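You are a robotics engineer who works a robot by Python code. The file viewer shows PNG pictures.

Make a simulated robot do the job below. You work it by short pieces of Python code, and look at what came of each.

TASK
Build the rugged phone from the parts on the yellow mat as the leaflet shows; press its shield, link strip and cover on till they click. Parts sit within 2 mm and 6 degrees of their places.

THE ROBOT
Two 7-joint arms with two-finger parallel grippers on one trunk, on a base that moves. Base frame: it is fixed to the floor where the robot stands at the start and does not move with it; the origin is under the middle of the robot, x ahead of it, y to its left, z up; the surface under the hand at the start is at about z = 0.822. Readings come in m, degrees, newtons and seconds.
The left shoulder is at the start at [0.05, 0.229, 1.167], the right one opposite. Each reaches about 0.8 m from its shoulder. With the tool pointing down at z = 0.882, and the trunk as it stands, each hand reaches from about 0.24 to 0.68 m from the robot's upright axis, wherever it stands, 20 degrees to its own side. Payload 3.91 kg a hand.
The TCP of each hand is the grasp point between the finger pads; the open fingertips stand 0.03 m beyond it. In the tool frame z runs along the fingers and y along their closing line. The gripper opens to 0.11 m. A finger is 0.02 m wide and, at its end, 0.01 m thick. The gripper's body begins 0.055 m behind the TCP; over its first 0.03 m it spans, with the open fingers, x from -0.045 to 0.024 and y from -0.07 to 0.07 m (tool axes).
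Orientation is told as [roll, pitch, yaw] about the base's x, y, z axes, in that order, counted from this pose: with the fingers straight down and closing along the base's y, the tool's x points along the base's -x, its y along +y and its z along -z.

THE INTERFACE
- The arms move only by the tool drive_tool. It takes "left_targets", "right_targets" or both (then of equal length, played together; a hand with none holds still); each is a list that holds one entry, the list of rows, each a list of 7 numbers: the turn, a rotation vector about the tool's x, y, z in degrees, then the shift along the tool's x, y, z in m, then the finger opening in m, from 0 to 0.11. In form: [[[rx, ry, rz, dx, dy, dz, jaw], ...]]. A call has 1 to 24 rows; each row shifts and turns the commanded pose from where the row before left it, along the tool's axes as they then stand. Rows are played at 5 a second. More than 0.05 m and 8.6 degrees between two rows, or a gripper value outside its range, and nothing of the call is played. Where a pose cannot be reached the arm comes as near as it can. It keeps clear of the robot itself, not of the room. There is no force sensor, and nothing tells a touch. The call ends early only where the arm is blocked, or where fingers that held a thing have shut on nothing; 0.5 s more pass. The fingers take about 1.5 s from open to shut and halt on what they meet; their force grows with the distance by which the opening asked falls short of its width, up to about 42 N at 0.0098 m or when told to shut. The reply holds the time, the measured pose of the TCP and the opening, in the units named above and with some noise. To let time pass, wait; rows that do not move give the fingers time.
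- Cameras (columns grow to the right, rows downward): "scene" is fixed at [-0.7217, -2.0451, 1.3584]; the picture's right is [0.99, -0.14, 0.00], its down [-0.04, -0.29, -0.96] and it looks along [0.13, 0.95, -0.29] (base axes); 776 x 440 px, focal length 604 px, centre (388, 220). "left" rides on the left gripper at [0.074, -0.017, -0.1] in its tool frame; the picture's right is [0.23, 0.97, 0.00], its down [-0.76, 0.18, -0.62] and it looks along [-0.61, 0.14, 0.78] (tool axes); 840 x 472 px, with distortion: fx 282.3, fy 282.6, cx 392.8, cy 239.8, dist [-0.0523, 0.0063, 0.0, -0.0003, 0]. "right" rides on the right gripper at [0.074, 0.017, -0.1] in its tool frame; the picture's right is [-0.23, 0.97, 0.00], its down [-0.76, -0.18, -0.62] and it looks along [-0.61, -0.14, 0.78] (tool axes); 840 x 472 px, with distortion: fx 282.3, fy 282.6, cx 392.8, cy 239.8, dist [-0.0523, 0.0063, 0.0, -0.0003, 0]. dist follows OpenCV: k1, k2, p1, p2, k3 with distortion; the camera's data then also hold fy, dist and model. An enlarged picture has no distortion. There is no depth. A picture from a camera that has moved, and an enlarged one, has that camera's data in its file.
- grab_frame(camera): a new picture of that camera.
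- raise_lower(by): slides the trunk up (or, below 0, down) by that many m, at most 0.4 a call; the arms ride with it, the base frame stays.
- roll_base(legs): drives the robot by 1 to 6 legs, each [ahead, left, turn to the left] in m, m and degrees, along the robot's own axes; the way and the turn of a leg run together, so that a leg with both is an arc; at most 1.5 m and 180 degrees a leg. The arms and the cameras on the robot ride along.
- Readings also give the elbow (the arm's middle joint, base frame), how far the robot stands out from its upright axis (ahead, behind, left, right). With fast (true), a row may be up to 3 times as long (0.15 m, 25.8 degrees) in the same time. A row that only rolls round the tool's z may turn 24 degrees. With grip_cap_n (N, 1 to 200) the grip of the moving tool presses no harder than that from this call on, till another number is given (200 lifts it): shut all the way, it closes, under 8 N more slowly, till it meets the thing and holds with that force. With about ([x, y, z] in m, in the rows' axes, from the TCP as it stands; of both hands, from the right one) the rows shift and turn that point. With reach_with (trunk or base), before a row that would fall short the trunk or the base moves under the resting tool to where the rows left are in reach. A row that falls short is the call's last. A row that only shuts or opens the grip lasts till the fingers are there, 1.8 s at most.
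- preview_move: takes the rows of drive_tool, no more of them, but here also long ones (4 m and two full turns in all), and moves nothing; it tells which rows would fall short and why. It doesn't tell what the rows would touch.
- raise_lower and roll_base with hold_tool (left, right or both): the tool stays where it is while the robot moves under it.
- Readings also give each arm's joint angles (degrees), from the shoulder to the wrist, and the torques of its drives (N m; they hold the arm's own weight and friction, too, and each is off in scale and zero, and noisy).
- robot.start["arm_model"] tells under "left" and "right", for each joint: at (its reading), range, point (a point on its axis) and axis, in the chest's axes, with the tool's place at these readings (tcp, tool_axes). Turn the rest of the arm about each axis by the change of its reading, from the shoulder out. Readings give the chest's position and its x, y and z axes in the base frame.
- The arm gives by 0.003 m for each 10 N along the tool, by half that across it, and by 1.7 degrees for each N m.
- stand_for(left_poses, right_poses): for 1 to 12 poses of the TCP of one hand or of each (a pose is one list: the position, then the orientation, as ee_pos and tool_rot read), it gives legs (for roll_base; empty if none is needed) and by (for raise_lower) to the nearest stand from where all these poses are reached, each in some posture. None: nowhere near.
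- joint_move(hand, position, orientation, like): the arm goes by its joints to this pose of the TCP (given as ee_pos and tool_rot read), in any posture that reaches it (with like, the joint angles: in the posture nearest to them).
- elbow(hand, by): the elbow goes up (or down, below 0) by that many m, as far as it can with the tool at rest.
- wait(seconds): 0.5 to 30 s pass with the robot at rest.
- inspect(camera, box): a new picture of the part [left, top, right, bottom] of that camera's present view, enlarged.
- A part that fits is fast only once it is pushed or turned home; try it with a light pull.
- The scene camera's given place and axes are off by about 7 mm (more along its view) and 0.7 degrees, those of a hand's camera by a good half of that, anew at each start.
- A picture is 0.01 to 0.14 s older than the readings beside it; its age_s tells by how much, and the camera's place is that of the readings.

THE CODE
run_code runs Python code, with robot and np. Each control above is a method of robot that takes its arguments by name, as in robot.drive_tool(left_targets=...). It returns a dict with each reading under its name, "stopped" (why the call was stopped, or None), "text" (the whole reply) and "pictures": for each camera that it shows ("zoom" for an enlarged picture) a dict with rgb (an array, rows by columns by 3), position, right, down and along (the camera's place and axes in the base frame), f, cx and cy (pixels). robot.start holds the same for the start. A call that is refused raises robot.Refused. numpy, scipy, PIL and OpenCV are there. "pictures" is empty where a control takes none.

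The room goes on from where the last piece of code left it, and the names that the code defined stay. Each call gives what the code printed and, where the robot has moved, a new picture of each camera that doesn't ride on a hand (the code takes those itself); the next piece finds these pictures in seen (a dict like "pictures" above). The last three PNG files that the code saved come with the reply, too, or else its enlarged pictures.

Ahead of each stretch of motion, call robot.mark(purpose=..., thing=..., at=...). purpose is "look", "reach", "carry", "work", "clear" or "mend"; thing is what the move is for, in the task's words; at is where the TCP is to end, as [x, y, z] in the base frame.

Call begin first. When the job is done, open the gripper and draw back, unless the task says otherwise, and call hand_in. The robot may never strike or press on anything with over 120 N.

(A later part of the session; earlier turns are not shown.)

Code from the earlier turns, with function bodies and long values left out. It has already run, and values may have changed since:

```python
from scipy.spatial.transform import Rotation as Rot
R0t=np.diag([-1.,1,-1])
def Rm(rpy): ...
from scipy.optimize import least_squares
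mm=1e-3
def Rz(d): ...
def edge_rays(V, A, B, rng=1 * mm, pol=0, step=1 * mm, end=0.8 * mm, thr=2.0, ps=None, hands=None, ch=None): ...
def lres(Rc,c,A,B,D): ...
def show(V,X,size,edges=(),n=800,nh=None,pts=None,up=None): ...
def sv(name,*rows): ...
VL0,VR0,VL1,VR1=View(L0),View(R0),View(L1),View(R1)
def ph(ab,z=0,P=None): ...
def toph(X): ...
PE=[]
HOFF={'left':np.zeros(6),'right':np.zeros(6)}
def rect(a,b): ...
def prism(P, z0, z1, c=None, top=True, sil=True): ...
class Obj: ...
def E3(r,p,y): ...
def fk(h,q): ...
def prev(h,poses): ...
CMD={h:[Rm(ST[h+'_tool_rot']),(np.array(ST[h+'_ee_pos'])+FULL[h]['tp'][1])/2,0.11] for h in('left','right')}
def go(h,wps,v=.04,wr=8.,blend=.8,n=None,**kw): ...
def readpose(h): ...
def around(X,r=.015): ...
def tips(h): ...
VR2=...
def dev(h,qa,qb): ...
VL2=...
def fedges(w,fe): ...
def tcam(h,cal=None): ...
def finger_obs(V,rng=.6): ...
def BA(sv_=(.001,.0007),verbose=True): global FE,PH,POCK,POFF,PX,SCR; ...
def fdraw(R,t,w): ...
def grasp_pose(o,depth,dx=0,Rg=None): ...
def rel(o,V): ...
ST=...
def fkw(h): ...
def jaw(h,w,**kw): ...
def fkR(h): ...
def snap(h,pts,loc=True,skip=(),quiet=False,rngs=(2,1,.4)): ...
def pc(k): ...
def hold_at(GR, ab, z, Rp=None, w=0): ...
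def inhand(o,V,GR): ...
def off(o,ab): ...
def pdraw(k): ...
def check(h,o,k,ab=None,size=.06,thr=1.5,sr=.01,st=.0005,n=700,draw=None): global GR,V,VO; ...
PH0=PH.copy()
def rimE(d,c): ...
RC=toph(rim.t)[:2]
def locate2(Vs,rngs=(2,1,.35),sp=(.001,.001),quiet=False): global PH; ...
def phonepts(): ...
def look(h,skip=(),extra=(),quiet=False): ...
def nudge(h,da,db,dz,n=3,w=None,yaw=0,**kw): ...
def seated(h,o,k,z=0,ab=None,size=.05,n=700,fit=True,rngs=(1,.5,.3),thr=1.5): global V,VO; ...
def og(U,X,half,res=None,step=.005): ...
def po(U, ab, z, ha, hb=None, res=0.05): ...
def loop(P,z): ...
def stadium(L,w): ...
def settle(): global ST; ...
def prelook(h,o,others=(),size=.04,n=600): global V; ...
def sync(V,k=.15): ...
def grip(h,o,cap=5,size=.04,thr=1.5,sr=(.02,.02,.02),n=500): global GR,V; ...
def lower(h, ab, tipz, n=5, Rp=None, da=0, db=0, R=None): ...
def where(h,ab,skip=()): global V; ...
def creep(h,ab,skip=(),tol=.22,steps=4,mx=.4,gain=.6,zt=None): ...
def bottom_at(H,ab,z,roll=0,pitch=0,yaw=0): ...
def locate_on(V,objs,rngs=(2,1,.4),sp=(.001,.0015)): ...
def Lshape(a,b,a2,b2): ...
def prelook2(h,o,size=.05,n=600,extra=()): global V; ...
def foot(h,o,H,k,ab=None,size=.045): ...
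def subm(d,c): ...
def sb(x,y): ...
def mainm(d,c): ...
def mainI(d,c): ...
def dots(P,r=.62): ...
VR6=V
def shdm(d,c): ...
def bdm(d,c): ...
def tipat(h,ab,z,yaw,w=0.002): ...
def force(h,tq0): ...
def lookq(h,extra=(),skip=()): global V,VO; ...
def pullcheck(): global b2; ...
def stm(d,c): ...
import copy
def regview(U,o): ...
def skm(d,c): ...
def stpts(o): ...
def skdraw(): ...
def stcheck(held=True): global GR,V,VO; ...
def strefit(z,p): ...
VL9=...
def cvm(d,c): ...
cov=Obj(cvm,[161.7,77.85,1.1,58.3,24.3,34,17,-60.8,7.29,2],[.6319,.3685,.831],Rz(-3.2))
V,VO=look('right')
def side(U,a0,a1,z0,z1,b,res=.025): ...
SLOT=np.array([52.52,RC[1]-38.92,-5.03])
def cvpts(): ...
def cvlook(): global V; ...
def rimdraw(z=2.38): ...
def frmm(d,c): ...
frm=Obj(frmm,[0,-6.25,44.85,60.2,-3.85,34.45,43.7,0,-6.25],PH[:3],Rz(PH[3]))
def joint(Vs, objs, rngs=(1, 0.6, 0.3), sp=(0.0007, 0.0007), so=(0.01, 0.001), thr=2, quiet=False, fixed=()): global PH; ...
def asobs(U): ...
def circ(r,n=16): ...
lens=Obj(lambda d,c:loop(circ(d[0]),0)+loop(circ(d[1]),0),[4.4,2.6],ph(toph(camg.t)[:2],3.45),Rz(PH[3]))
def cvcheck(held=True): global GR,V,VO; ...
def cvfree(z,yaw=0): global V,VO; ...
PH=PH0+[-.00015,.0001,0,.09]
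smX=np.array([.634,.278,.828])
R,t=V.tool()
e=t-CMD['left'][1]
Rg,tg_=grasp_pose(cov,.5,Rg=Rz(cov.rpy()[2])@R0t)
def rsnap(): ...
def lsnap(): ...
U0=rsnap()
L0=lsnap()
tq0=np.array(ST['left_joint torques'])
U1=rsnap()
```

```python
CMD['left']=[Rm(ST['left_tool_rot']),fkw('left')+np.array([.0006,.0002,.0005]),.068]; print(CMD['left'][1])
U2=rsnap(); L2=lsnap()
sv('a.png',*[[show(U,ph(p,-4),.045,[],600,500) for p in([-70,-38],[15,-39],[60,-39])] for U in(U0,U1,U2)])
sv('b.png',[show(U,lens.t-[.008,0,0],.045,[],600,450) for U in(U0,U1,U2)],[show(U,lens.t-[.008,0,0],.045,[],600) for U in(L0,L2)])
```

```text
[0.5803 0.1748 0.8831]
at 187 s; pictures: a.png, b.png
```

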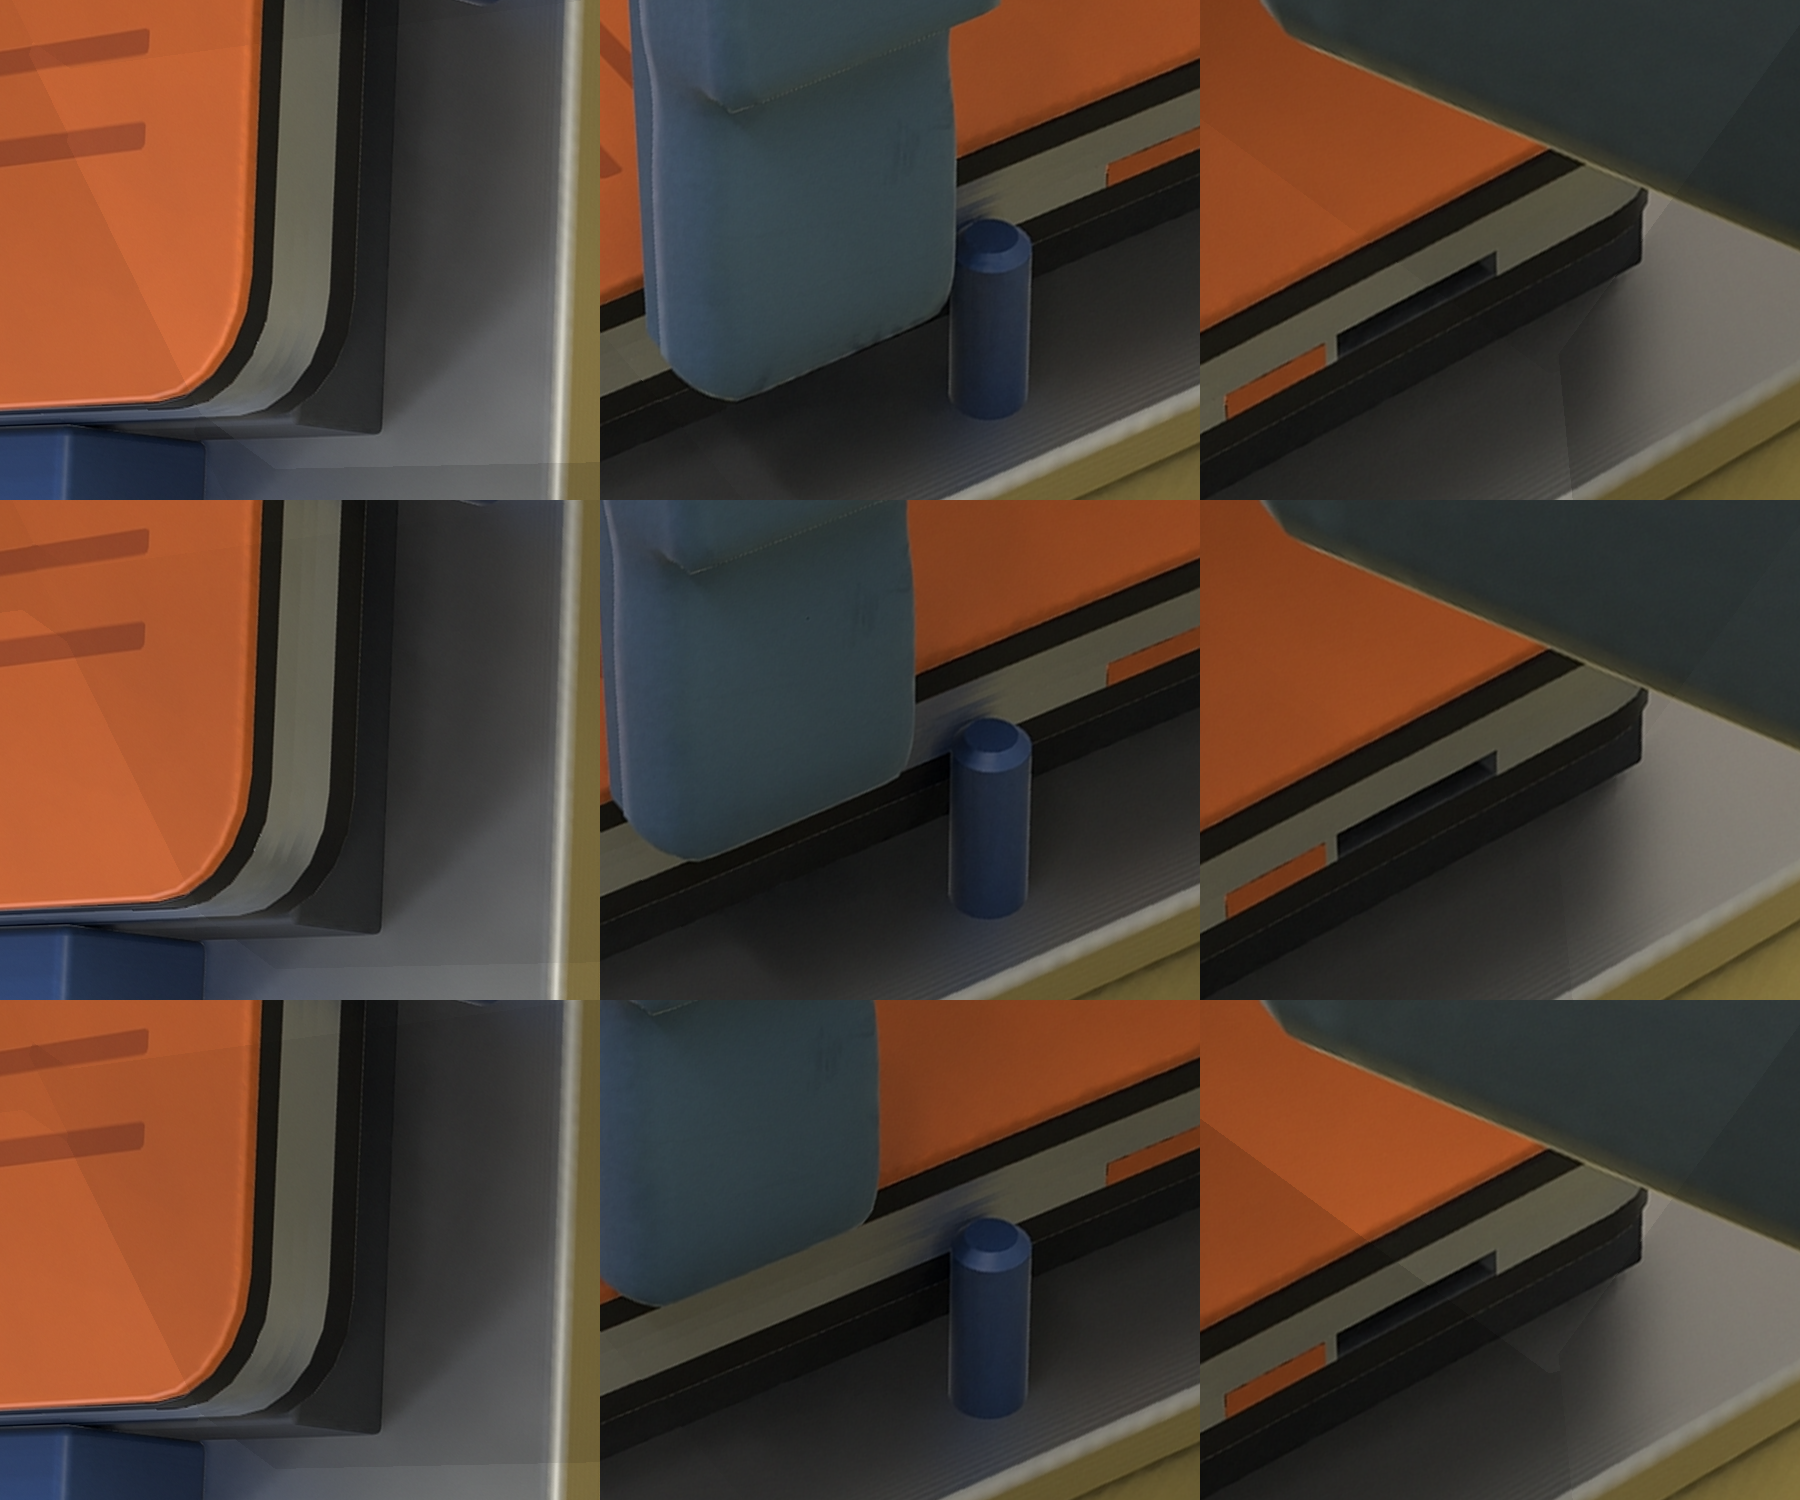

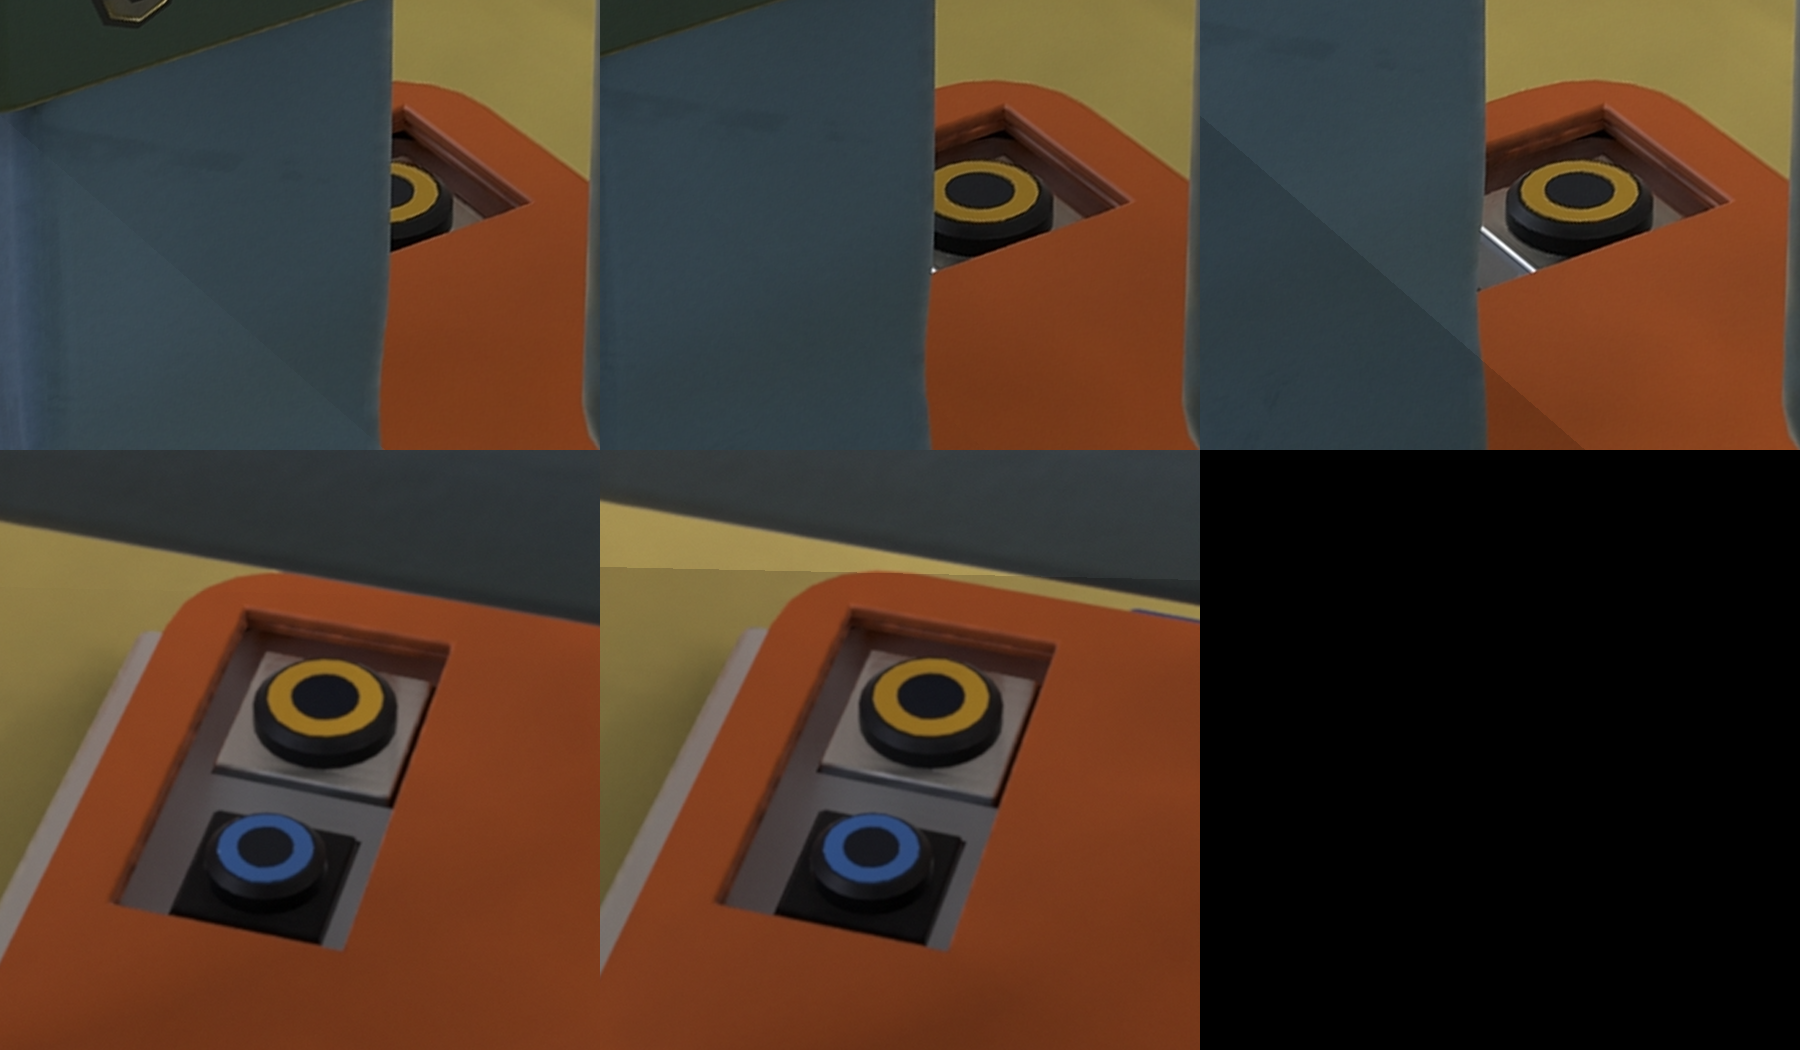

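```python
def simm(d,c):
    L,w,th,ch,cw,cl,chh,cz,k0,k1,kw=d; A_=np.array
    P=A_([[0,w/2],[0,-w/2],[L-ch,-w/2],[L,-w/2+ch],[L,w/2-ch],[L-ch,w/2]])
    E=prism(P,-th/2,th/2,c,top=False)[3:]
    E=[(a+[2.5*(a[0]==0),0,0],b+[2.5*(b[0]==0),0,0],k and not(a[0]==0 and b[0]==0)) for a,b,k in E]
    Cp=prism(rect(cl,cw)+[-cl/2,0],cz-chh/2,cz+chh/2,c,top=False)
    E+=[(a,b,k and not(a[0]==0 and b[0]==0 and a[2]<cz and b[2]<cz)) for a,b,k in Cp]
    z=th/2+.05
    E+=[(A_([k1,-kw/2,z]),A_([k1,kw/2,z]),True),(A_([k0,-kw/2+2,z]),A_([k0,kw/2,z]),True),(A_([k0,kw/2,z]),A_([k1,kw/2,z]),True),(A_([k0+2,-kw/2,z]),A_([k1,-kw/2,z]),True)]
    return E
def rayof(q,uv): d=q['along']+(uv[0]-q['cx'])/q['f']*q['right']+(uv[1]-q['cy'])/q['f']*q['down']; return q['position'],d/np.linalg.norm(d)
def tri_(obs):
    M=np.zeros((3,3)); b=np.zeros(3)
    for q,uv in obs: o,d=rayof(q,uv); P=np.eye(3)-np.outer(d,d); M+=P; b+=P@o
    return np.linalg.solve(M,b)
qs=[show(U,smX,.04,[],600) for U in (VL9,VL2,VR6,VR2)]
c1=tri_(zip(qs,[(221,152),(202,172),(205,294),(308,146)]))
c2=tri_(zip(qs,[(212,267),(191,296),(200,415),(188,175)]))
c3=tri_(zip(qs,[(327,356),(331,361),(329,352),(261,326)]))
print(c1,c2,c3,np.linalg.norm(c1-c2),np.linalg.norm(c3-c2))
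ex=(c2-c3)/np.linalg.norm(c2-c3); ey=c2-c1; ey[2]=0; ey/=np.linalg.norm(ey); ex-=ey*(ex@ey); ex/=np.linalg.norm(ex); Rs_=np.c_[ex,ey,np.cross(ex,ey)]
sim=Obj(simm,[25.5,14.6,1.7,1.5,17,1.5,2.6,0,8.7,21,8.8],(c1+c2)/2-Rs_@[.021,0,.0009],Rs_); print(sim.rpy())
U2s=asobs(snap('right',around(smX,.025)+phonepts(),loc=False)); joint([U2s],[],rngs=(1,1,.5))
Us=[regview(U,sim) for U in (VL9,U2s,VL2,VR6,VR2,VR1)]
for i in range(3):
    sim.fit(Us,(.7,.4,.25) if i==0 else (.35,.2),sr=(.03,)*3,st=(.001,)*3,sd=.5,thr=2,end=.3)
    for U in Us: locate_on(U,[sim],(.4,),sp=(.0005,.002))
sv('b.png',[show(U,smX,.04,sim.draw(U),600) for U in Us[:3]],[show(U,smX,.04,sim.draw(U),600) for U in Us[3:]])
```

```text
[0.6395 0.2866 0.834 ] [0.6306 0.2872 0.834 ] [0.6298 0.276  0.8284] 0.00897684991291433 0.012469458592752832
[  0.     -26.6409  86.3987]
frame shift [ 0.81  0.01 -0.    0.06] med 0.023 ('right', 197, 197, 2, [-0.1, 0.0, 0.1, 0.1, -0.9, 0.7])
on objs n 76 med 0.057 d [-26.75  35.46  -1.41   2.81   3.86   1.64]
on objs n 74 med 0.039 d [-0.1   0.26  1.38  3.06  4.08 -3.19]
on objs n 86 med 0.031 d [-49.2   38.37 -11.3    6.19   5.57   2.07]
on objs n 81 med 0.047 d [-29.2  -24.47   2.16  -0.44   0.78   2.37]
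on objs n 110 med 0.029 d [-0.1   0.16  1.59  1.69  4.04 -1.94]
on objs n 95 med 0.04 d [-0.26 -0.14  2.12  2.15  2.82 -6.59]
t [633.9  268.6  823.64] rpy [  0.13 -26.94  86.44] dims [25.48 14.58  1.89  1.64 16.51  1.46  2.64  0.1   8.61 20.88  8.89] n 604 med 0.025 sd [0.12 0.12 0.09] [0.02 0.03 0.04]
on objs n 79 med 0.034 d [-21.29  38.66  -0.81   1.91   4.09   4.41]
on objs n 75 med 0.017 d [-0.04  0.04  1.37  3.1   4.14 -3.28]
on objs n 87 med 0.018 d [-41.05  43.29  -9.44   6.11   4.96   4.03]
on objs n 85 med 0.034 d [-40.39 -23.96  20.41  -0.89   1.69   1.28]
on objs n 109 med 0.014 d [ 0.07  0.07  1.22  1.69  4.27 -2.16]
on objs n 95 med 0.018 d [-0.02 -0.05  1.37  2.21  2.97 -7.06]
t [633.9  268.62 823.62] rpy [  0.18 -26.99  86.46] dims [25.46 14.56  1.96  1.62 16.46  1.45  2.66  0.13  8.6  20.87  8.9 ] n 602 med 0.02 sd [0.11 0.11 0.09] [0.02 0.03 0.04]
on objs n 78 med 0.032 d [-20.23  38.26  -0.79   1.69   4.09   4.76]
on objs n 75 med 0.016 d [-0.03  0.04  1.38  3.1   4.12 -3.27]
on objs n 86 med 0.014 d [-38.96  43.81  -7.26   6.03   4.62   4.43]
on objs n 83 med 0.029 d [-39.12 -20.88  18.38  -0.78   1.59   1.22]
on objs n 108 med 0.013 d [ 0.06  0.05  1.25  1.7   4.27 -2.15]
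on objs n 95 med 0.021 d [-0.02 -0.05  1.36  2.29  3.06 -7.29]
t [633.89 268.61 823.63] rpy [  0.23 -26.96  86.44] dims [25.45 14.56  1.97  1.61 16.45  1.45  2.66  0.11  8.59 20.86  8.9 ] n 599 med 0.02 sd [0.11 0.11 0.09] [0.02 0.03 0.04]
on objs n 78 med 0.033 d [-19.93  37.72  -0.78   1.61   4.06   4.77]
on objs n 75 med 0.016 d [-0.04  0.05  1.37  3.11  4.15 -3.29]
on objs n 87 med 0.016 d [-37.97  43.95  -6.45   6.     4.47   4.56]
on objs n 83 med 0.03 d [-37.41 -19.86  18.44  -0.63   1.61   1.31]
on objs n 107 med 0.011 d [ 0.04  0.07  1.23  1.7   4.28 -2.15]
on objs n 95 med 0.021 d [-0.01 -0.04  1.33  2.3   3.08 -7.35]
at 187 s; pictures: b.png
```

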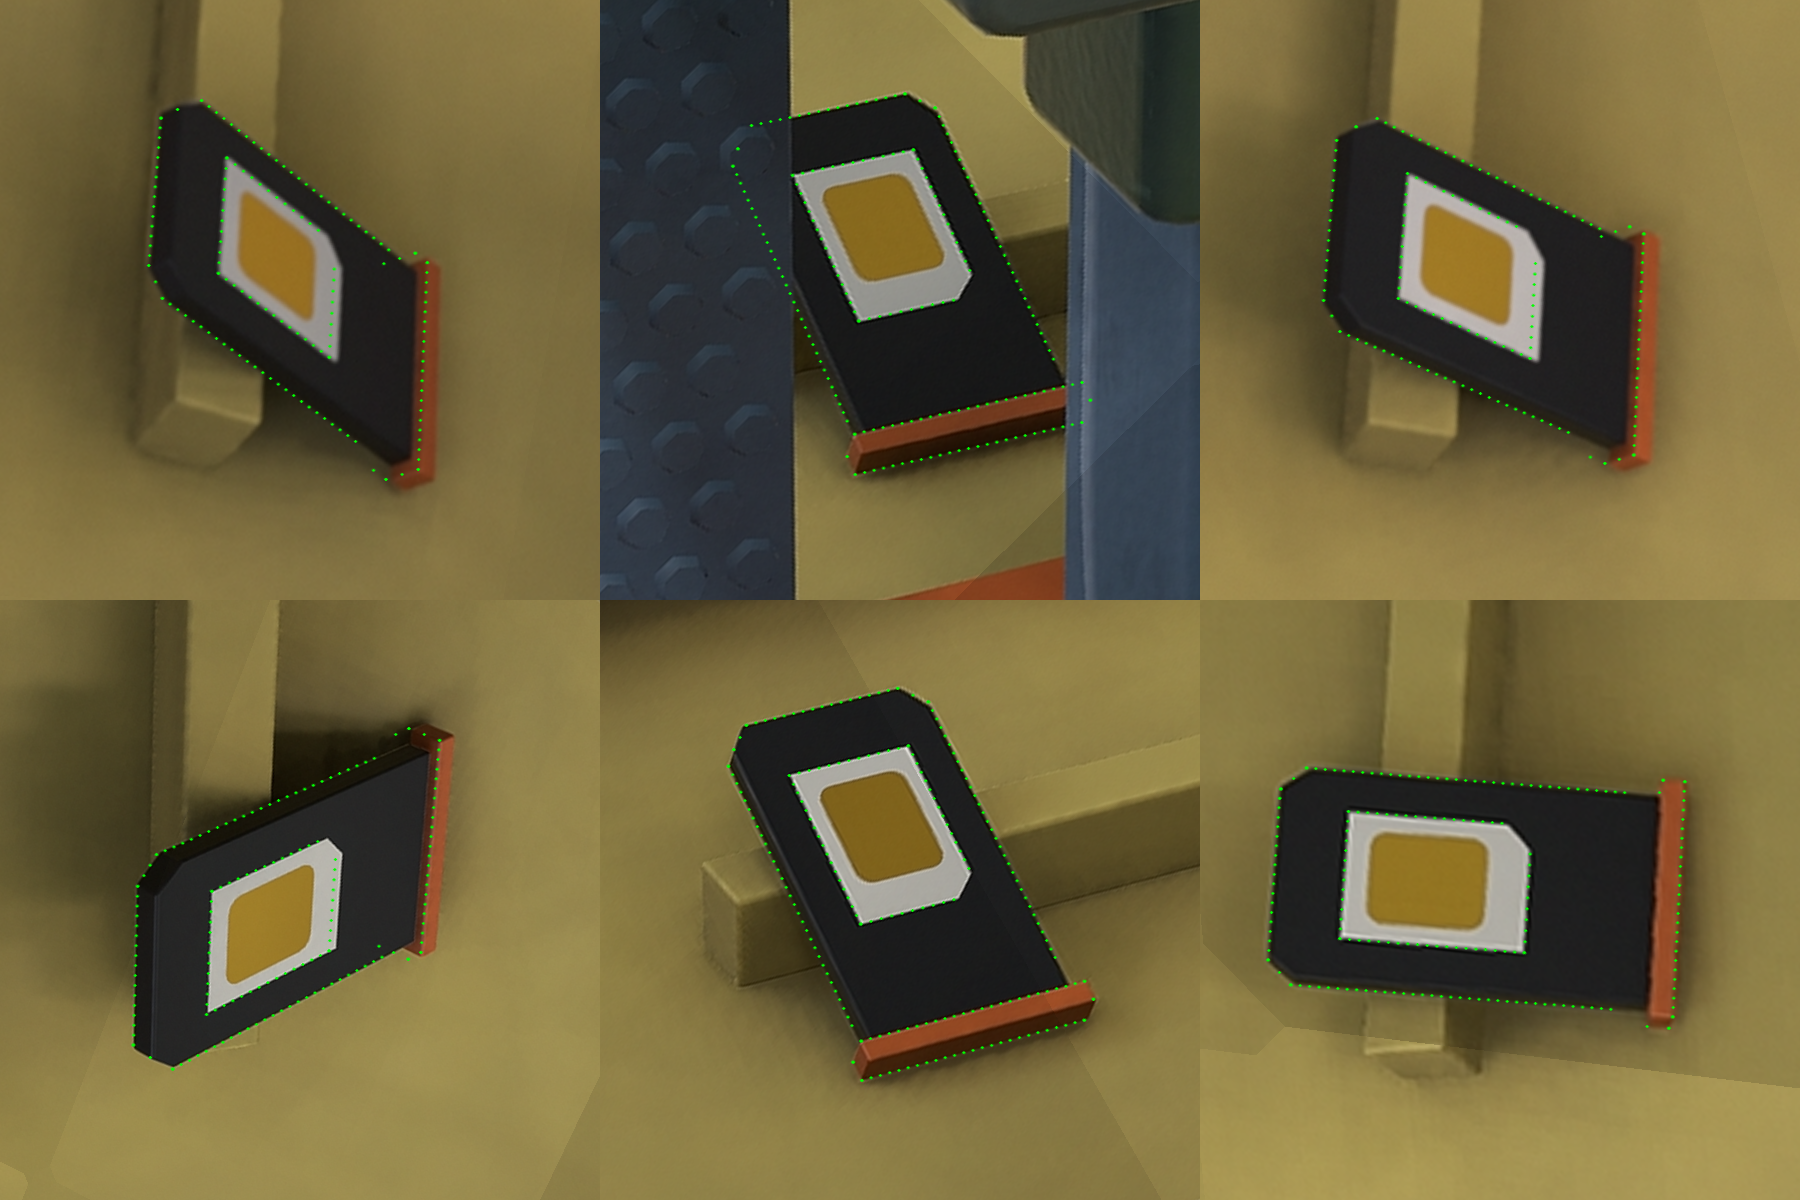

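```python
def shiftview(U,o,rngs=(1,.5)):
    for g in rngs:
        A_,B_,ok=o.edges(U.cam()[1]); ps=U.pics(); ob=[(a,b,d) for a,b,k in zip(A_,B_,ok) if k for d in edge_rays(U,a,b,g*mm,ps=ps,thr=2,end=.3*mm)]
        a,b,D=[np.array(x) for x in zip(*ob)]; v=o.t-U.cam()[1]; N=np.linalg.svd(v[None])[2][1:]; d0=U.d.copy()
        s=least_squares(lambda x:lres(*U.cam(None,d0+np.r_[0,0,0,x@N]),a,b,D)/(.1*mm),np.zeros(2),x_scale=.001,loss='soft_l1'); U.d=d0+np.r_[0,0,0,s.x@N]
    return U
def cp(U): U2=copy.copy(U); U2.d=U.d.copy(); return U2
U2s.d[:]=0; asobs(U2s); U2s.tight=4; joint([U2s],[],rngs=(1,1,.5))
Us=[cp(U) for U in (VL9,U2s,VL2,VR6,VR2,VR1)]
m=sim.t+sim.R@[.014,0,0]; sim.R=Rz(86.44)@E3(0,-23,0); sim.t=m-sim.R@[.014,0,0]
for i in range(3):
    for U in Us: shiftview(U,sim,(1.2,.6) if i==0 else (.4,))
    sim.fit(Us,(.7,.4,.25) if i==0 else (.35,.2),sr=(.03,)*3,st=(.001,)*3,sd=.5,thr=2,end=.3)
print([np.round((U.d-U0_.d)[3:]*1000,1) for U,U0_ in zip(Us,(VL9,U2s,VL2,VR6,VR2,VR1))])
sv('b.png',[show(U,smX,.04,sim.draw(U),600) for U in Us[:3]],[show(U,smX,.04,sim.draw(U),600) for U in Us[3:]])
sv('a.png',[og(U,np.array([.634,.276,.8286]),.025,res=.00007,step=.002) for U in (Us[2],Us[4])])
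print('cap low corner',sim.t+sim.R@[-sim.dims[5]*mm,0,-sim.dims[6]/2*mm])
```

```text
frame shift [ 0.75  0.09 -0.    0.07] med 0.02 ('right', 190, 190, 2, [-0.0, -0.1, 0.0, 0.1, -0.7, 0.5])
t [633.91 269.1  823.8 ] rpy [  0.08 -27.07  86.36] dims [25.25 14.83  1.82  1.61 16.2   2.17  1.4   1.    8.06 20.53  9.03] n 550 med 0.035 sd [0.13 0.12 0.09] [0.02 0.04 0.04]
t [633.9  269.14 823.84] rpy [  0.12 -27.09  86.36] dims [25.2  14.85  1.81  1.58 15.97  2.26  1.26  0.97  7.99 20.5   9.04] n 549 med 0.023 sd [0.13 0.13 0.09] [0.02 0.04 0.04]
t [633.9  269.14 823.85] rpy [  0.16 -27.06  86.34] dims [25.2  14.85  1.81  1.58 15.93  2.27  1.24  0.95  7.99 20.5   9.04] n 547 med 0.021 sd [0.13 0.13 0.09] [0.02 0.04 0.04]
[array([-0. , -0.1,  0. ]), array([-0.3,  0.2,  0. ]), array([0.2, 0.1, 0. ]), array([ 0. ,  0.1, -0. ]), array([ 0.1, -0.3, -0.3]), array([0.1, 0. , 0. ])]
cap low corner [0.6338 0.2674 0.8223]
at 187 s; pictures: b.png, a.png
```

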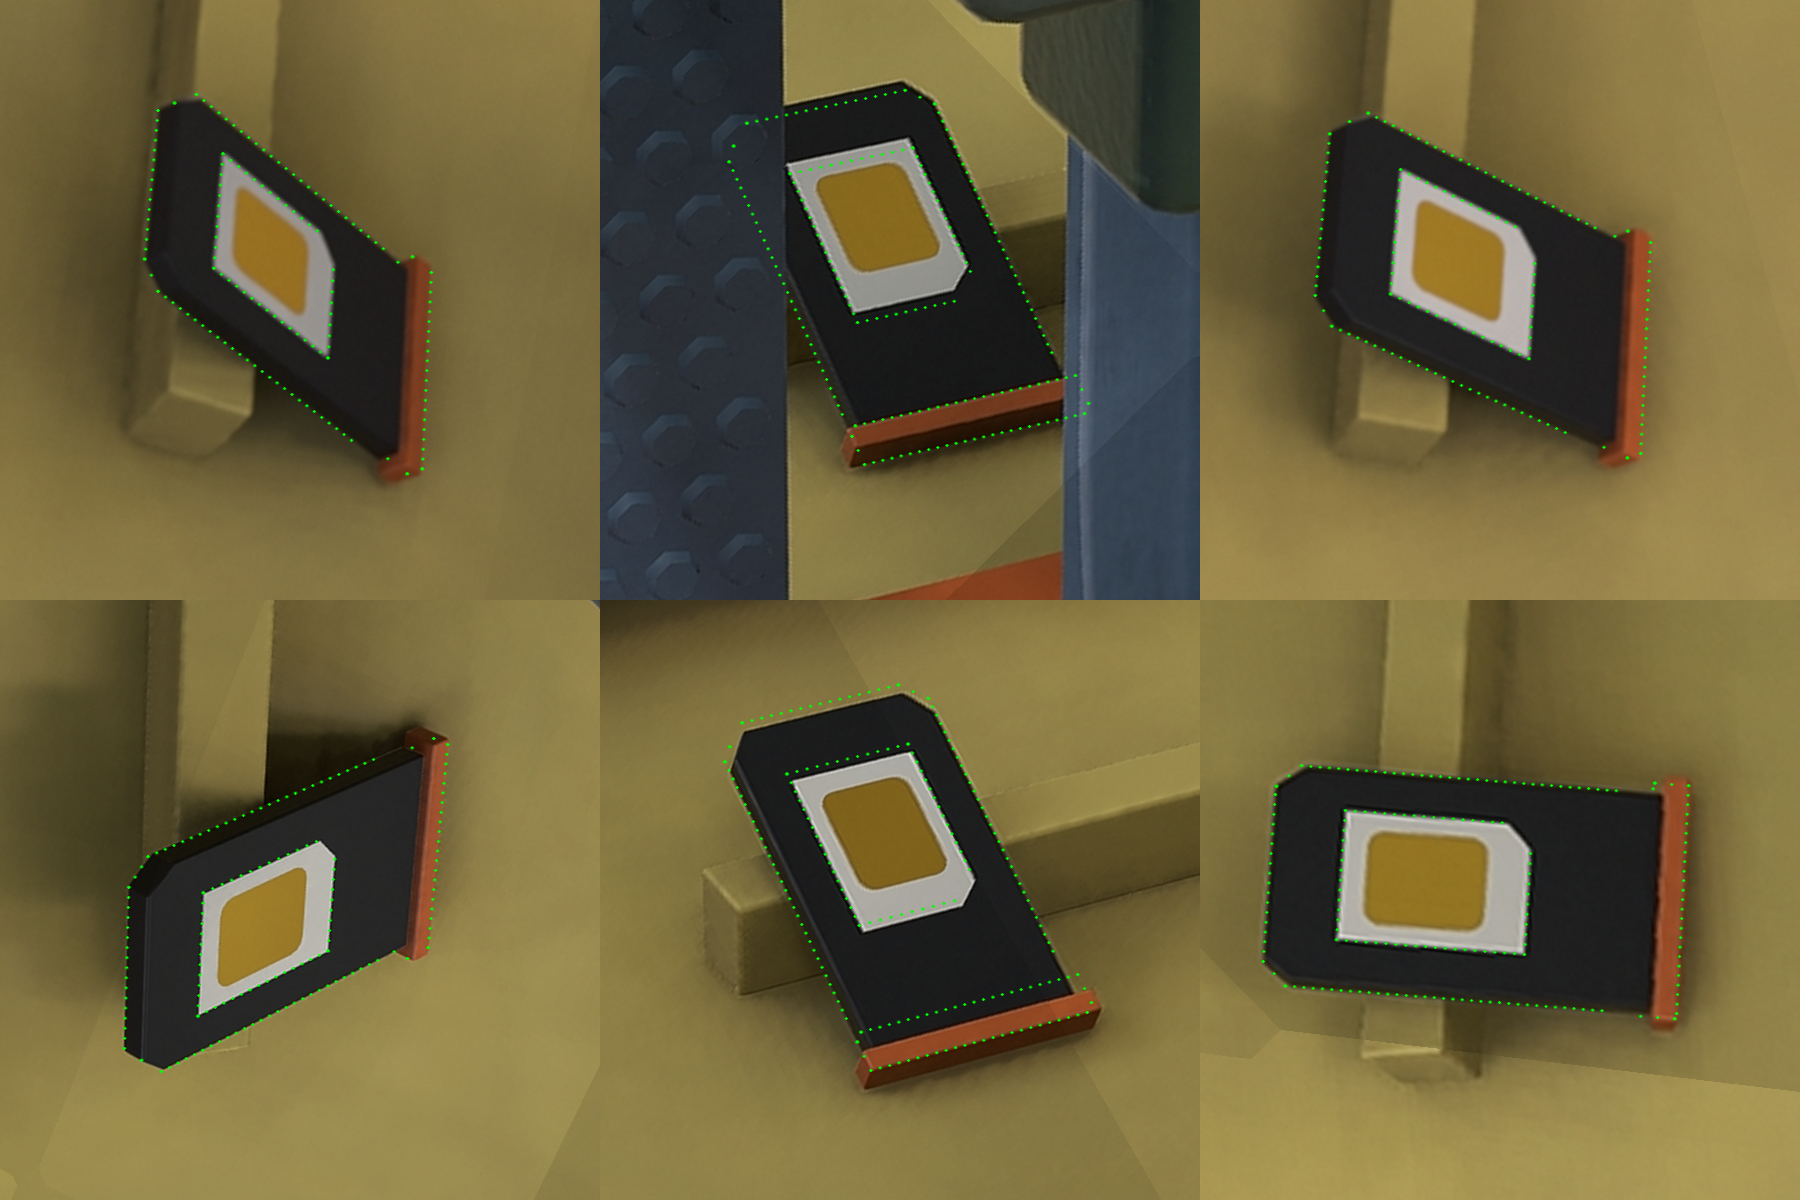

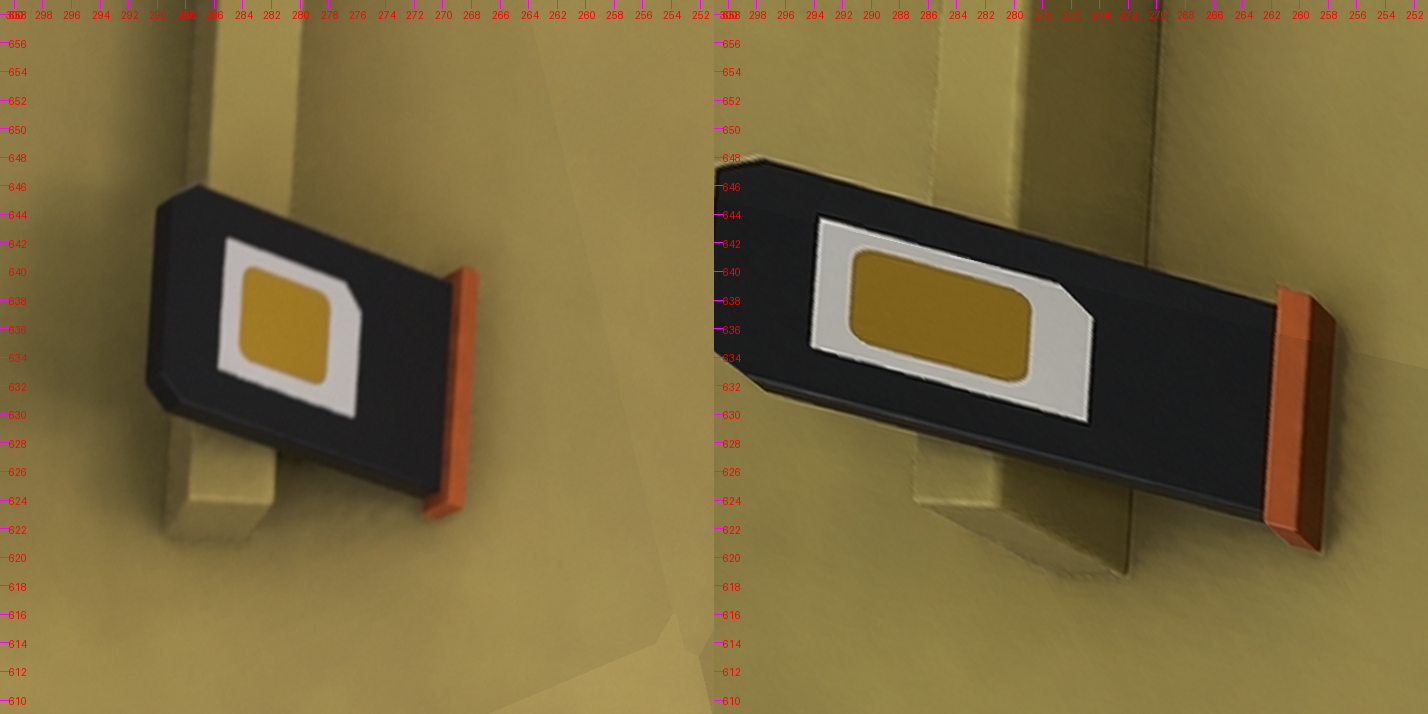

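```python
sim.t=sim.t-sim.R@[.0008,0,0]; sim.dims=np.array([26,14.8,1.8,1.6,16.9,1.5,2.6,0,8.8,21.3,9.])
Us=[cp(U) for U in (VL9,U2s,VL2,VR6,VR2,VR1)]
for i in range(3):
    for U in Us: shiftview(U,sim,(.8,.5) if i==0 else (.3,))
    sim.fit(Us,(.4,.2),sr=(.01,)*3,st=(.001,)*3,sd=.15,thr=2,end=.3)
print([np.round((U.d-U0_.d)[3:]*1000,1) for U,U0_ in zip(Us,(VL9,U2s,VL2,VR6,VR2,VR1))])
sv('b.png',[show(U,smX,.04,sim.draw(U),600) for U in Us[:3]],[show(U,smX,.04,sim.draw(U),600) for U in Us[3:]])
print('cap low corner',sim.t+sim.R@[-sim.dims[5]*mm,0,-sim.dims[6]/2*mm])
for p in ([[.634,.262,.853,0,0,86.4]],[[.63,.115,.868,0,27,86.6]],[[.63,.135,.868,0,27,86.6]],[[.63,.12,.868,0,0,86.6]],[[.634,.255,.853,0,-15,86.4]]): print(p,prev('left',p)[:400])
print(Rm([0,27,86.6]))
```

```text
t [633.88 268.45 823.48] rpy [  0.26 -26.92  86.38] dims [25.96 14.87  1.8   1.58 16.86  1.49  2.66  0.18  8.78 21.28  9.05] n 636 med 0.024 sd [0.1  0.11 0.08] [0.02 0.03 0.03]
t [633.89 268.47 823.46] rpy [  0.2  -26.96  86.37] dims [25.94 14.85  1.83  1.58 16.86  1.5   2.64  0.23  8.77 21.27  9.05] n 633 med 0.024 sd [0.1  0.11 0.08] [0.02 0.03 0.03]
t [633.89 268.49 823.45] rpy [  0.17 -26.98  86.37] dims [25.92 14.84  1.84  1.58 16.87  1.51  2.62  0.25  8.76 21.26  9.05] n 633 med 0.024 sd [0.1  0.11 0.08] [0.02 0.03 0.03]
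[array([-0.1, -0. , -0. ]), array([-0.2, -0.2, -0.5]), array([0.2, 0.2, 0. ]), array([ 0.1,  0.1, -0.1]), array([0., 0., 0.]), array([0.1, 0. , 0. ])]
cap low corner [0.6338 0.2677 0.8216]
[[0.634, 0.262, 0.853, 0, 0, 86.4]] every row is in reach
[[0.63, 0.115, 0.868, 0, 27, 86.6]] every row is in reach
[[0.63, 0.135, 0.868, 0, 27, 86.6]] every row is in reach
[[0.63, 0.12, 0.868, 0, 0, 86.6]] every row is in reach
[[0.634, 0.255, 0.853, 0, -15, 86.4]] every row is in reach
[[-0.0528 -0.9982 -0.0269]
 [-0.8894  0.0593 -0.4532]
 [ 0.454   0.     -0.891 ]]
at 187 s; pictures: scene, b.png
```

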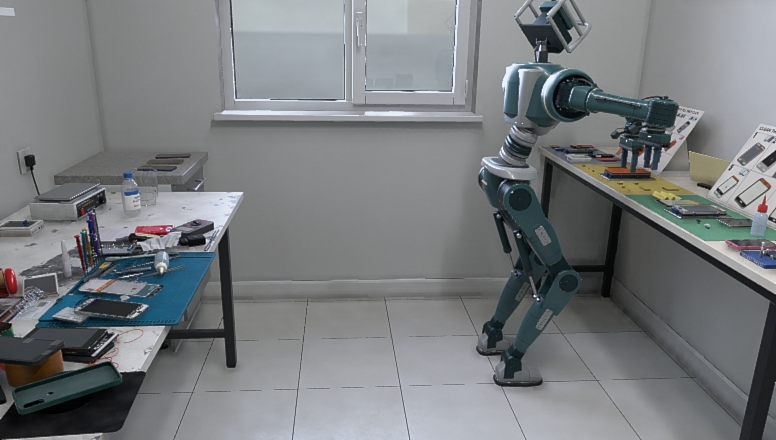

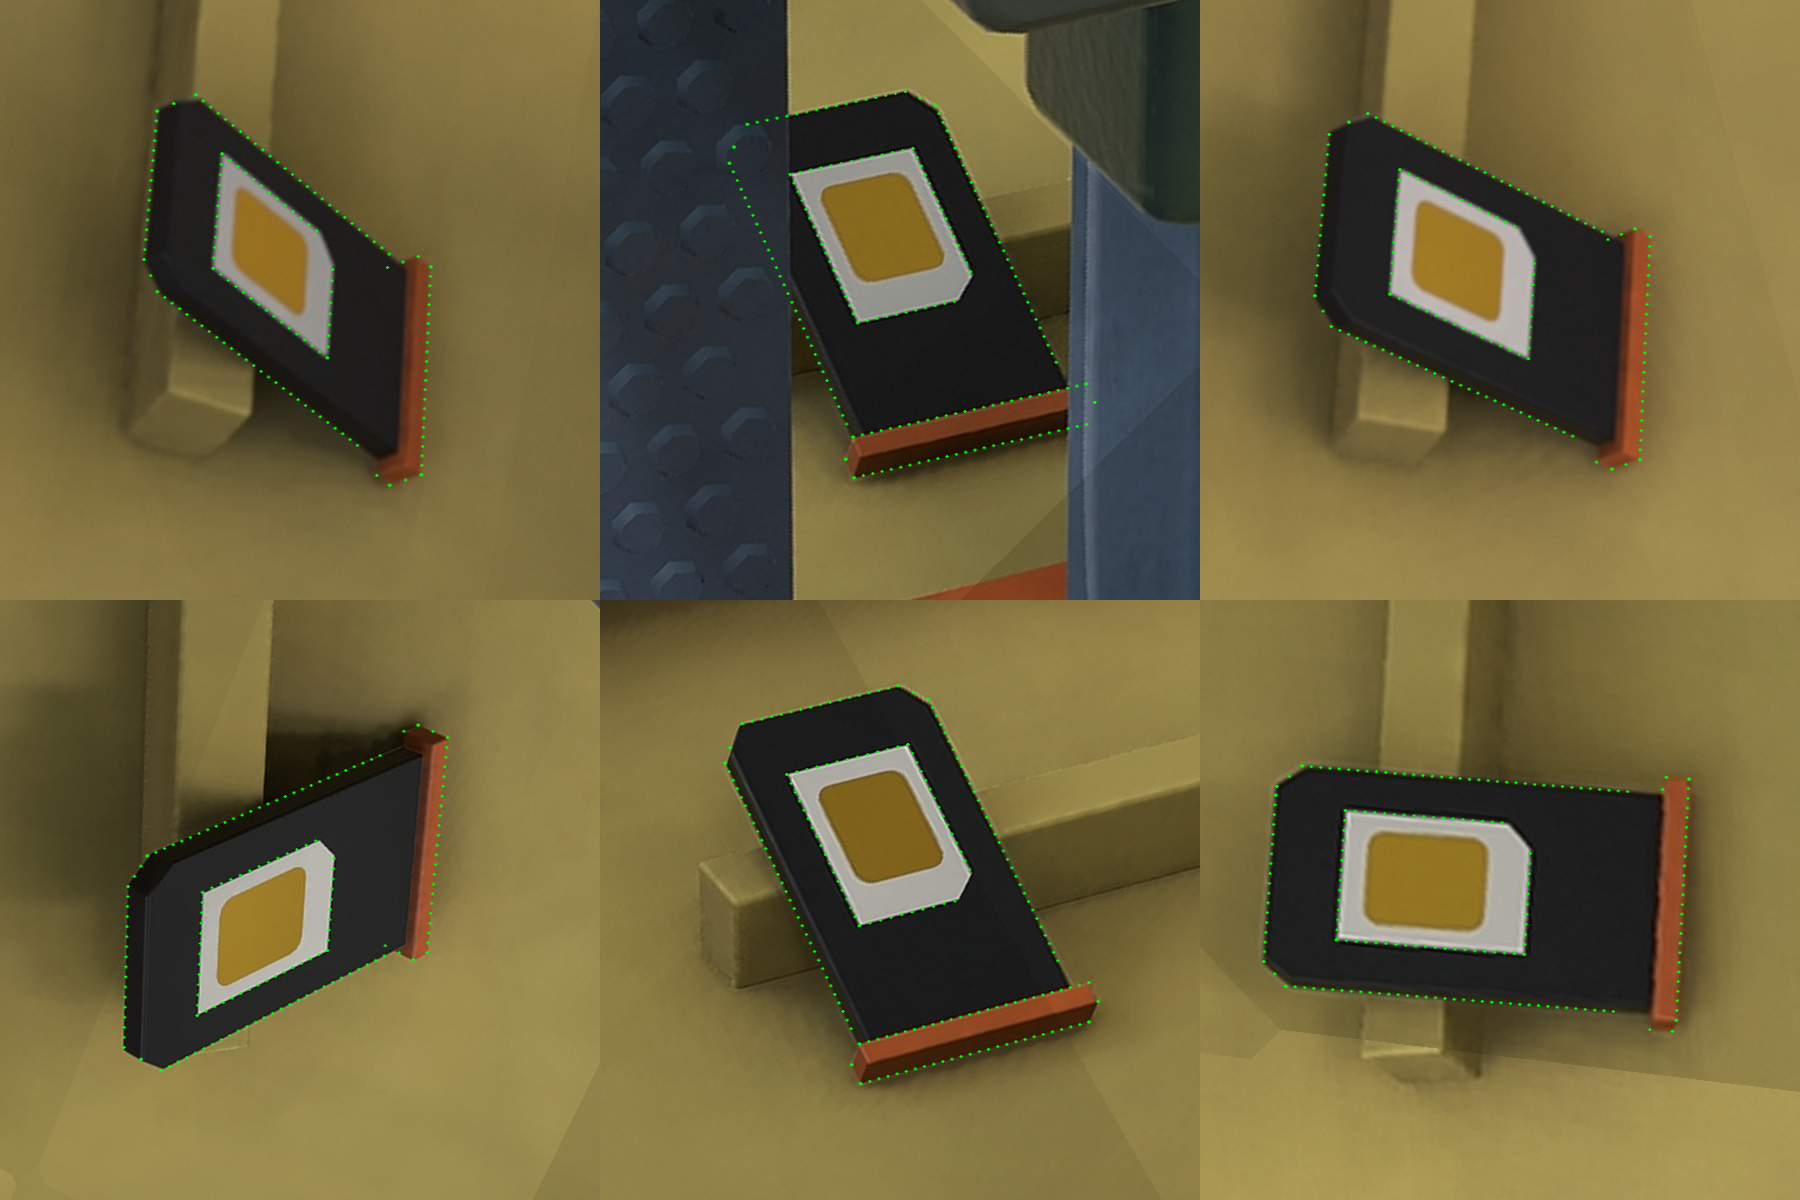

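```python
VLc=L2
yawS=sim.rpy()[2]; eS=Rz(yawS)[:,0]
Rg=Rm([0,1,yawS]); tipP=np.r_[(sim.t-.0065*eS)[:2],.8222]; tg_=tipP-Rg[:,2]*.0303
R,t,_=CMD['left']
robot.mark(purpose='reach',thing='SIM tray',at=list(map(float,tg_)))
go('left',[(R,t+[0,0,.018],.068,.012),(Rm([0,0,70]),np.r_[tg_[:2]+[-.005,-.003],.905],.03,.03),(Rg,tg_+[0,0,.010],.027,.015)],blend=.6,grip_cap_n=14)
def smlook(held=False):
    global V
    V=snap('left',tips('left')+around(sim.t+sim.R@[.012,0,0],.02)+phonepts(),loc=False)
    shiftview(V,sim,(1.5,1.,.6)); locate_on(V,[sim],(.5,.3),sp=(.0003,.001)); sync(V); simrel()
    R,t=V.tool(); sv('a.png',[show(V,sim.t+sim.R@[.006,0,0],.055,fdraw(R,t,V.w)+sim.draw(V),800),show(V,ph([45,0]),.12,[],800)])
def simrel():
    R,t=V.tool(); p=R.T@(sim.t-t)/mm; print('cap face centre: fwd %.2f left %.2f above real tips %.2f'%(-p[0],p[1],30.3-p[2]),'rpy',np.round(Rot.from_matrix(R0t@R.T@sim.R).as_euler('xyz',degrees=True),2)); return R.T@sim.R,R.T@(sim.t-t)
smlook()
```

```text
left t 190.7 cmd [633.5 262.5 862.5] [ 0.   1.  86.4] read-cmd [0.3 0.1 0.4] [0.1, 1.3, 86.2] w 0.0273 q [78.9, 26.2, -95.3, 87.4, 81.2, -78.4, 148.4] tq [13.47, 0.19, 6.03, 1.09, -0.07, 0.09, 0.07] trunk 0.116
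on objs n 110 med 0.013 d [ 0.08  0.65 -0.71  0.63 -0.13  0.87]
seen-aim [-0.16  0.48  0.08] [-0.41  0.19 -0.08] seen-fk [ 0.73 -0.07  0.58]
cap face centre: fwd 6.47 left -0.29 above real tips -8.67 rpy [ -0.02 -28.4    0.16]
at 191 s; pictures: scene, a.png
```

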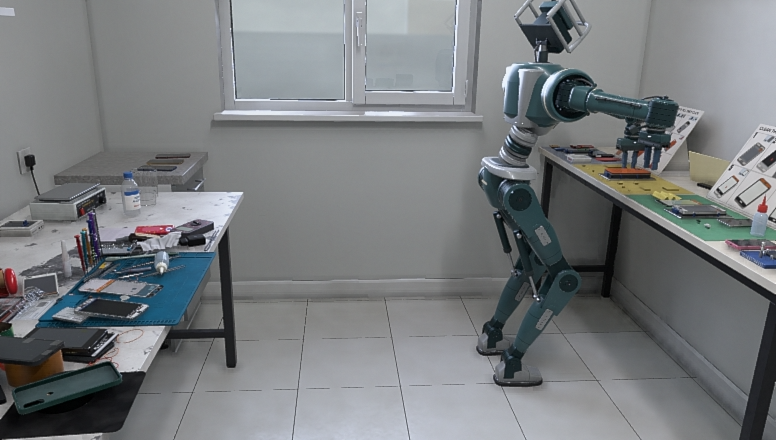

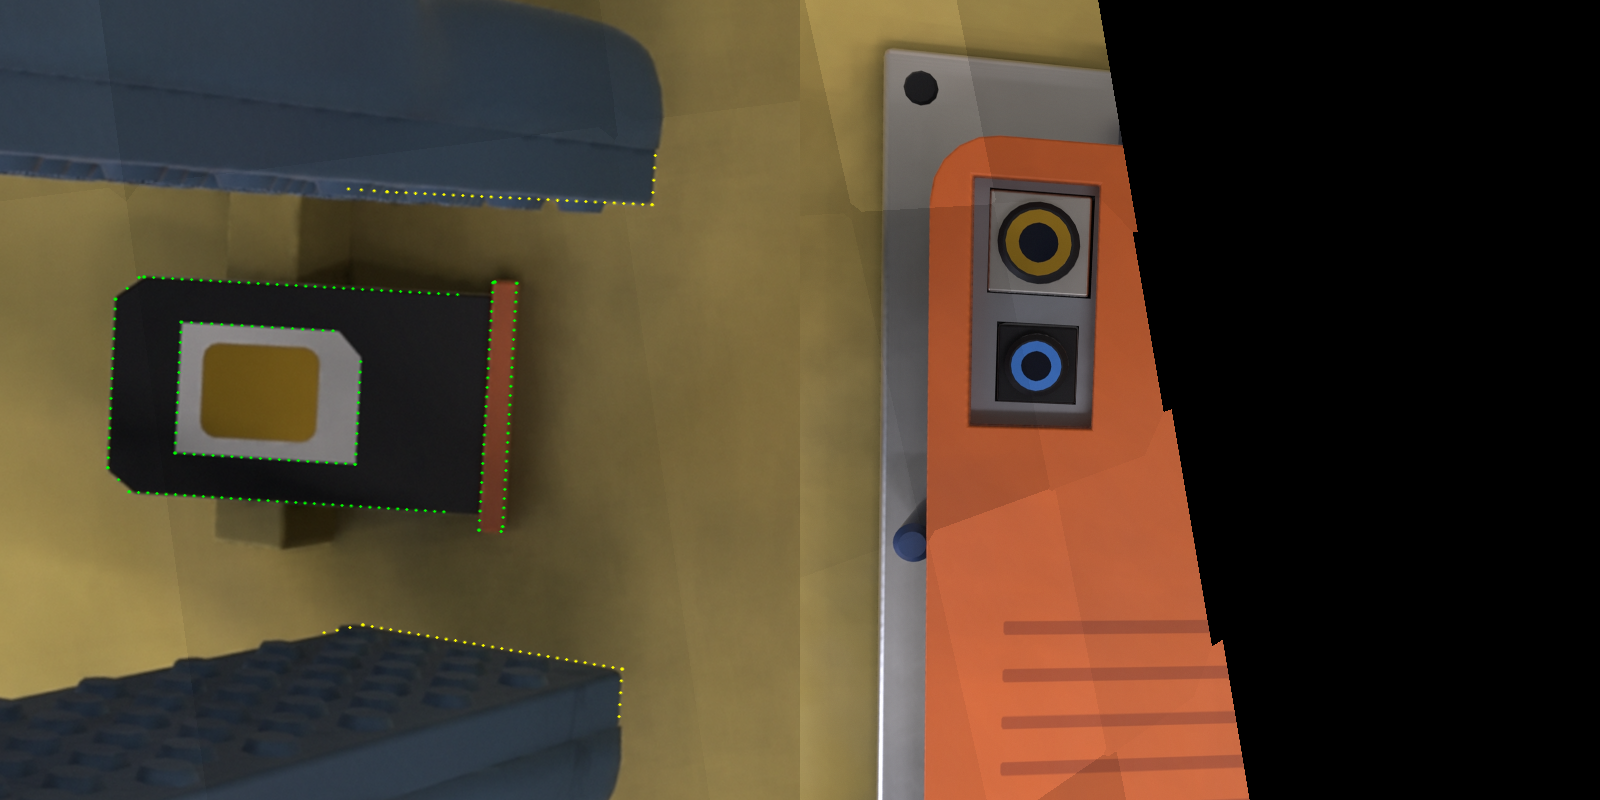

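```python
Vt=cp(V); VO=rsnap(); VO.tight=1; joint([VO],[],rngs=(1.5,1,.5),quiet=True)
Vt.others=[]; Vt.filled={e[0] for e in PE}-{'gold','blue'}|{'rim'}; P_=PH.copy(); locate2([Vt],(1,.5,.3)); PH=P_
lens.t=ph(lens.abz[:2],lens.abz[2]); VOl=cp(VO); 
lens.fit([Vt],(.5,.3),sr=(.001,.001,1e-6),st=(.001,.001,.00005),thr=2); print(toph(lens.t),lens.abz); lens.abz=toph(lens.t)
cov.t=ph(RC+[-.3,0],3.6); cov.R=Rz(PH[3]+.45)
for i in range(2): joint([Vt,VO],[cov],fixed=[lens]); off(cov,RC)
print('corner tops',np.round([toph(cov.t+cov.R@[a,b,0])[2] for a in(.08,-.08) for b in(.039,-.039)],2))
sv('a.png',[show(Vt,ph([58,25],3),.06,cov.draw(Vt)+lens.draw(Vt)+pdraw('gold')+pdraw('blue'),700),show(VO,cov.t,.19,cov.draw(VO)+lens.draw(VO),1100,700)])
```

```text
frame shift [ 0.35 -0.23 -0.    0.06] med 0.024 ('left', 64, 1, [-0.0, 0.7, -0.7, 0.6, 0.1, 0.2])
t [648.64 196.15 850.29] rpy [-0.    0.   -3.47] dims [4.45 2.61] n 40 med 0.028 sd [0.06 0.06 0.  ] [0.03 0.03 0.05]
[66.1691 24.4927  3.4094] [66.5536 24.9022  3.4118]
frame shift [ 0.75  0.01 -0.    0.04] med 0.028 ('left', 32, 114, 1, [0.4, -0.2, 0.5, -0.1, -0.1, 0.3]) ('right', 195, 327, 2, [-0.9, 0.6, 0.2, 0.1, 0.2, -0.0])
part vs place: da -0.51 db -0.45  z 4.19 rpy [ 0.31 -0.15  0.4 ]
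frame shift [ 0.76  0.   -0.    0.02] med 0.027 ('left', 32, 114, 1, [0.3, 0.0, 0.3, -0.0, -0.0, 0.1]) ('right', 197, 329, 2, [-0.6, 0.5, 0.2, 0.1, 0.0, 0.2])
part vs place: da -0.53 db -0.49  z 4.21 rpy [ 0.28 -0.12  0.43]
corner tops [4.57 4.19 4.23 3.85]
at 191 s; pictures: a.png
```

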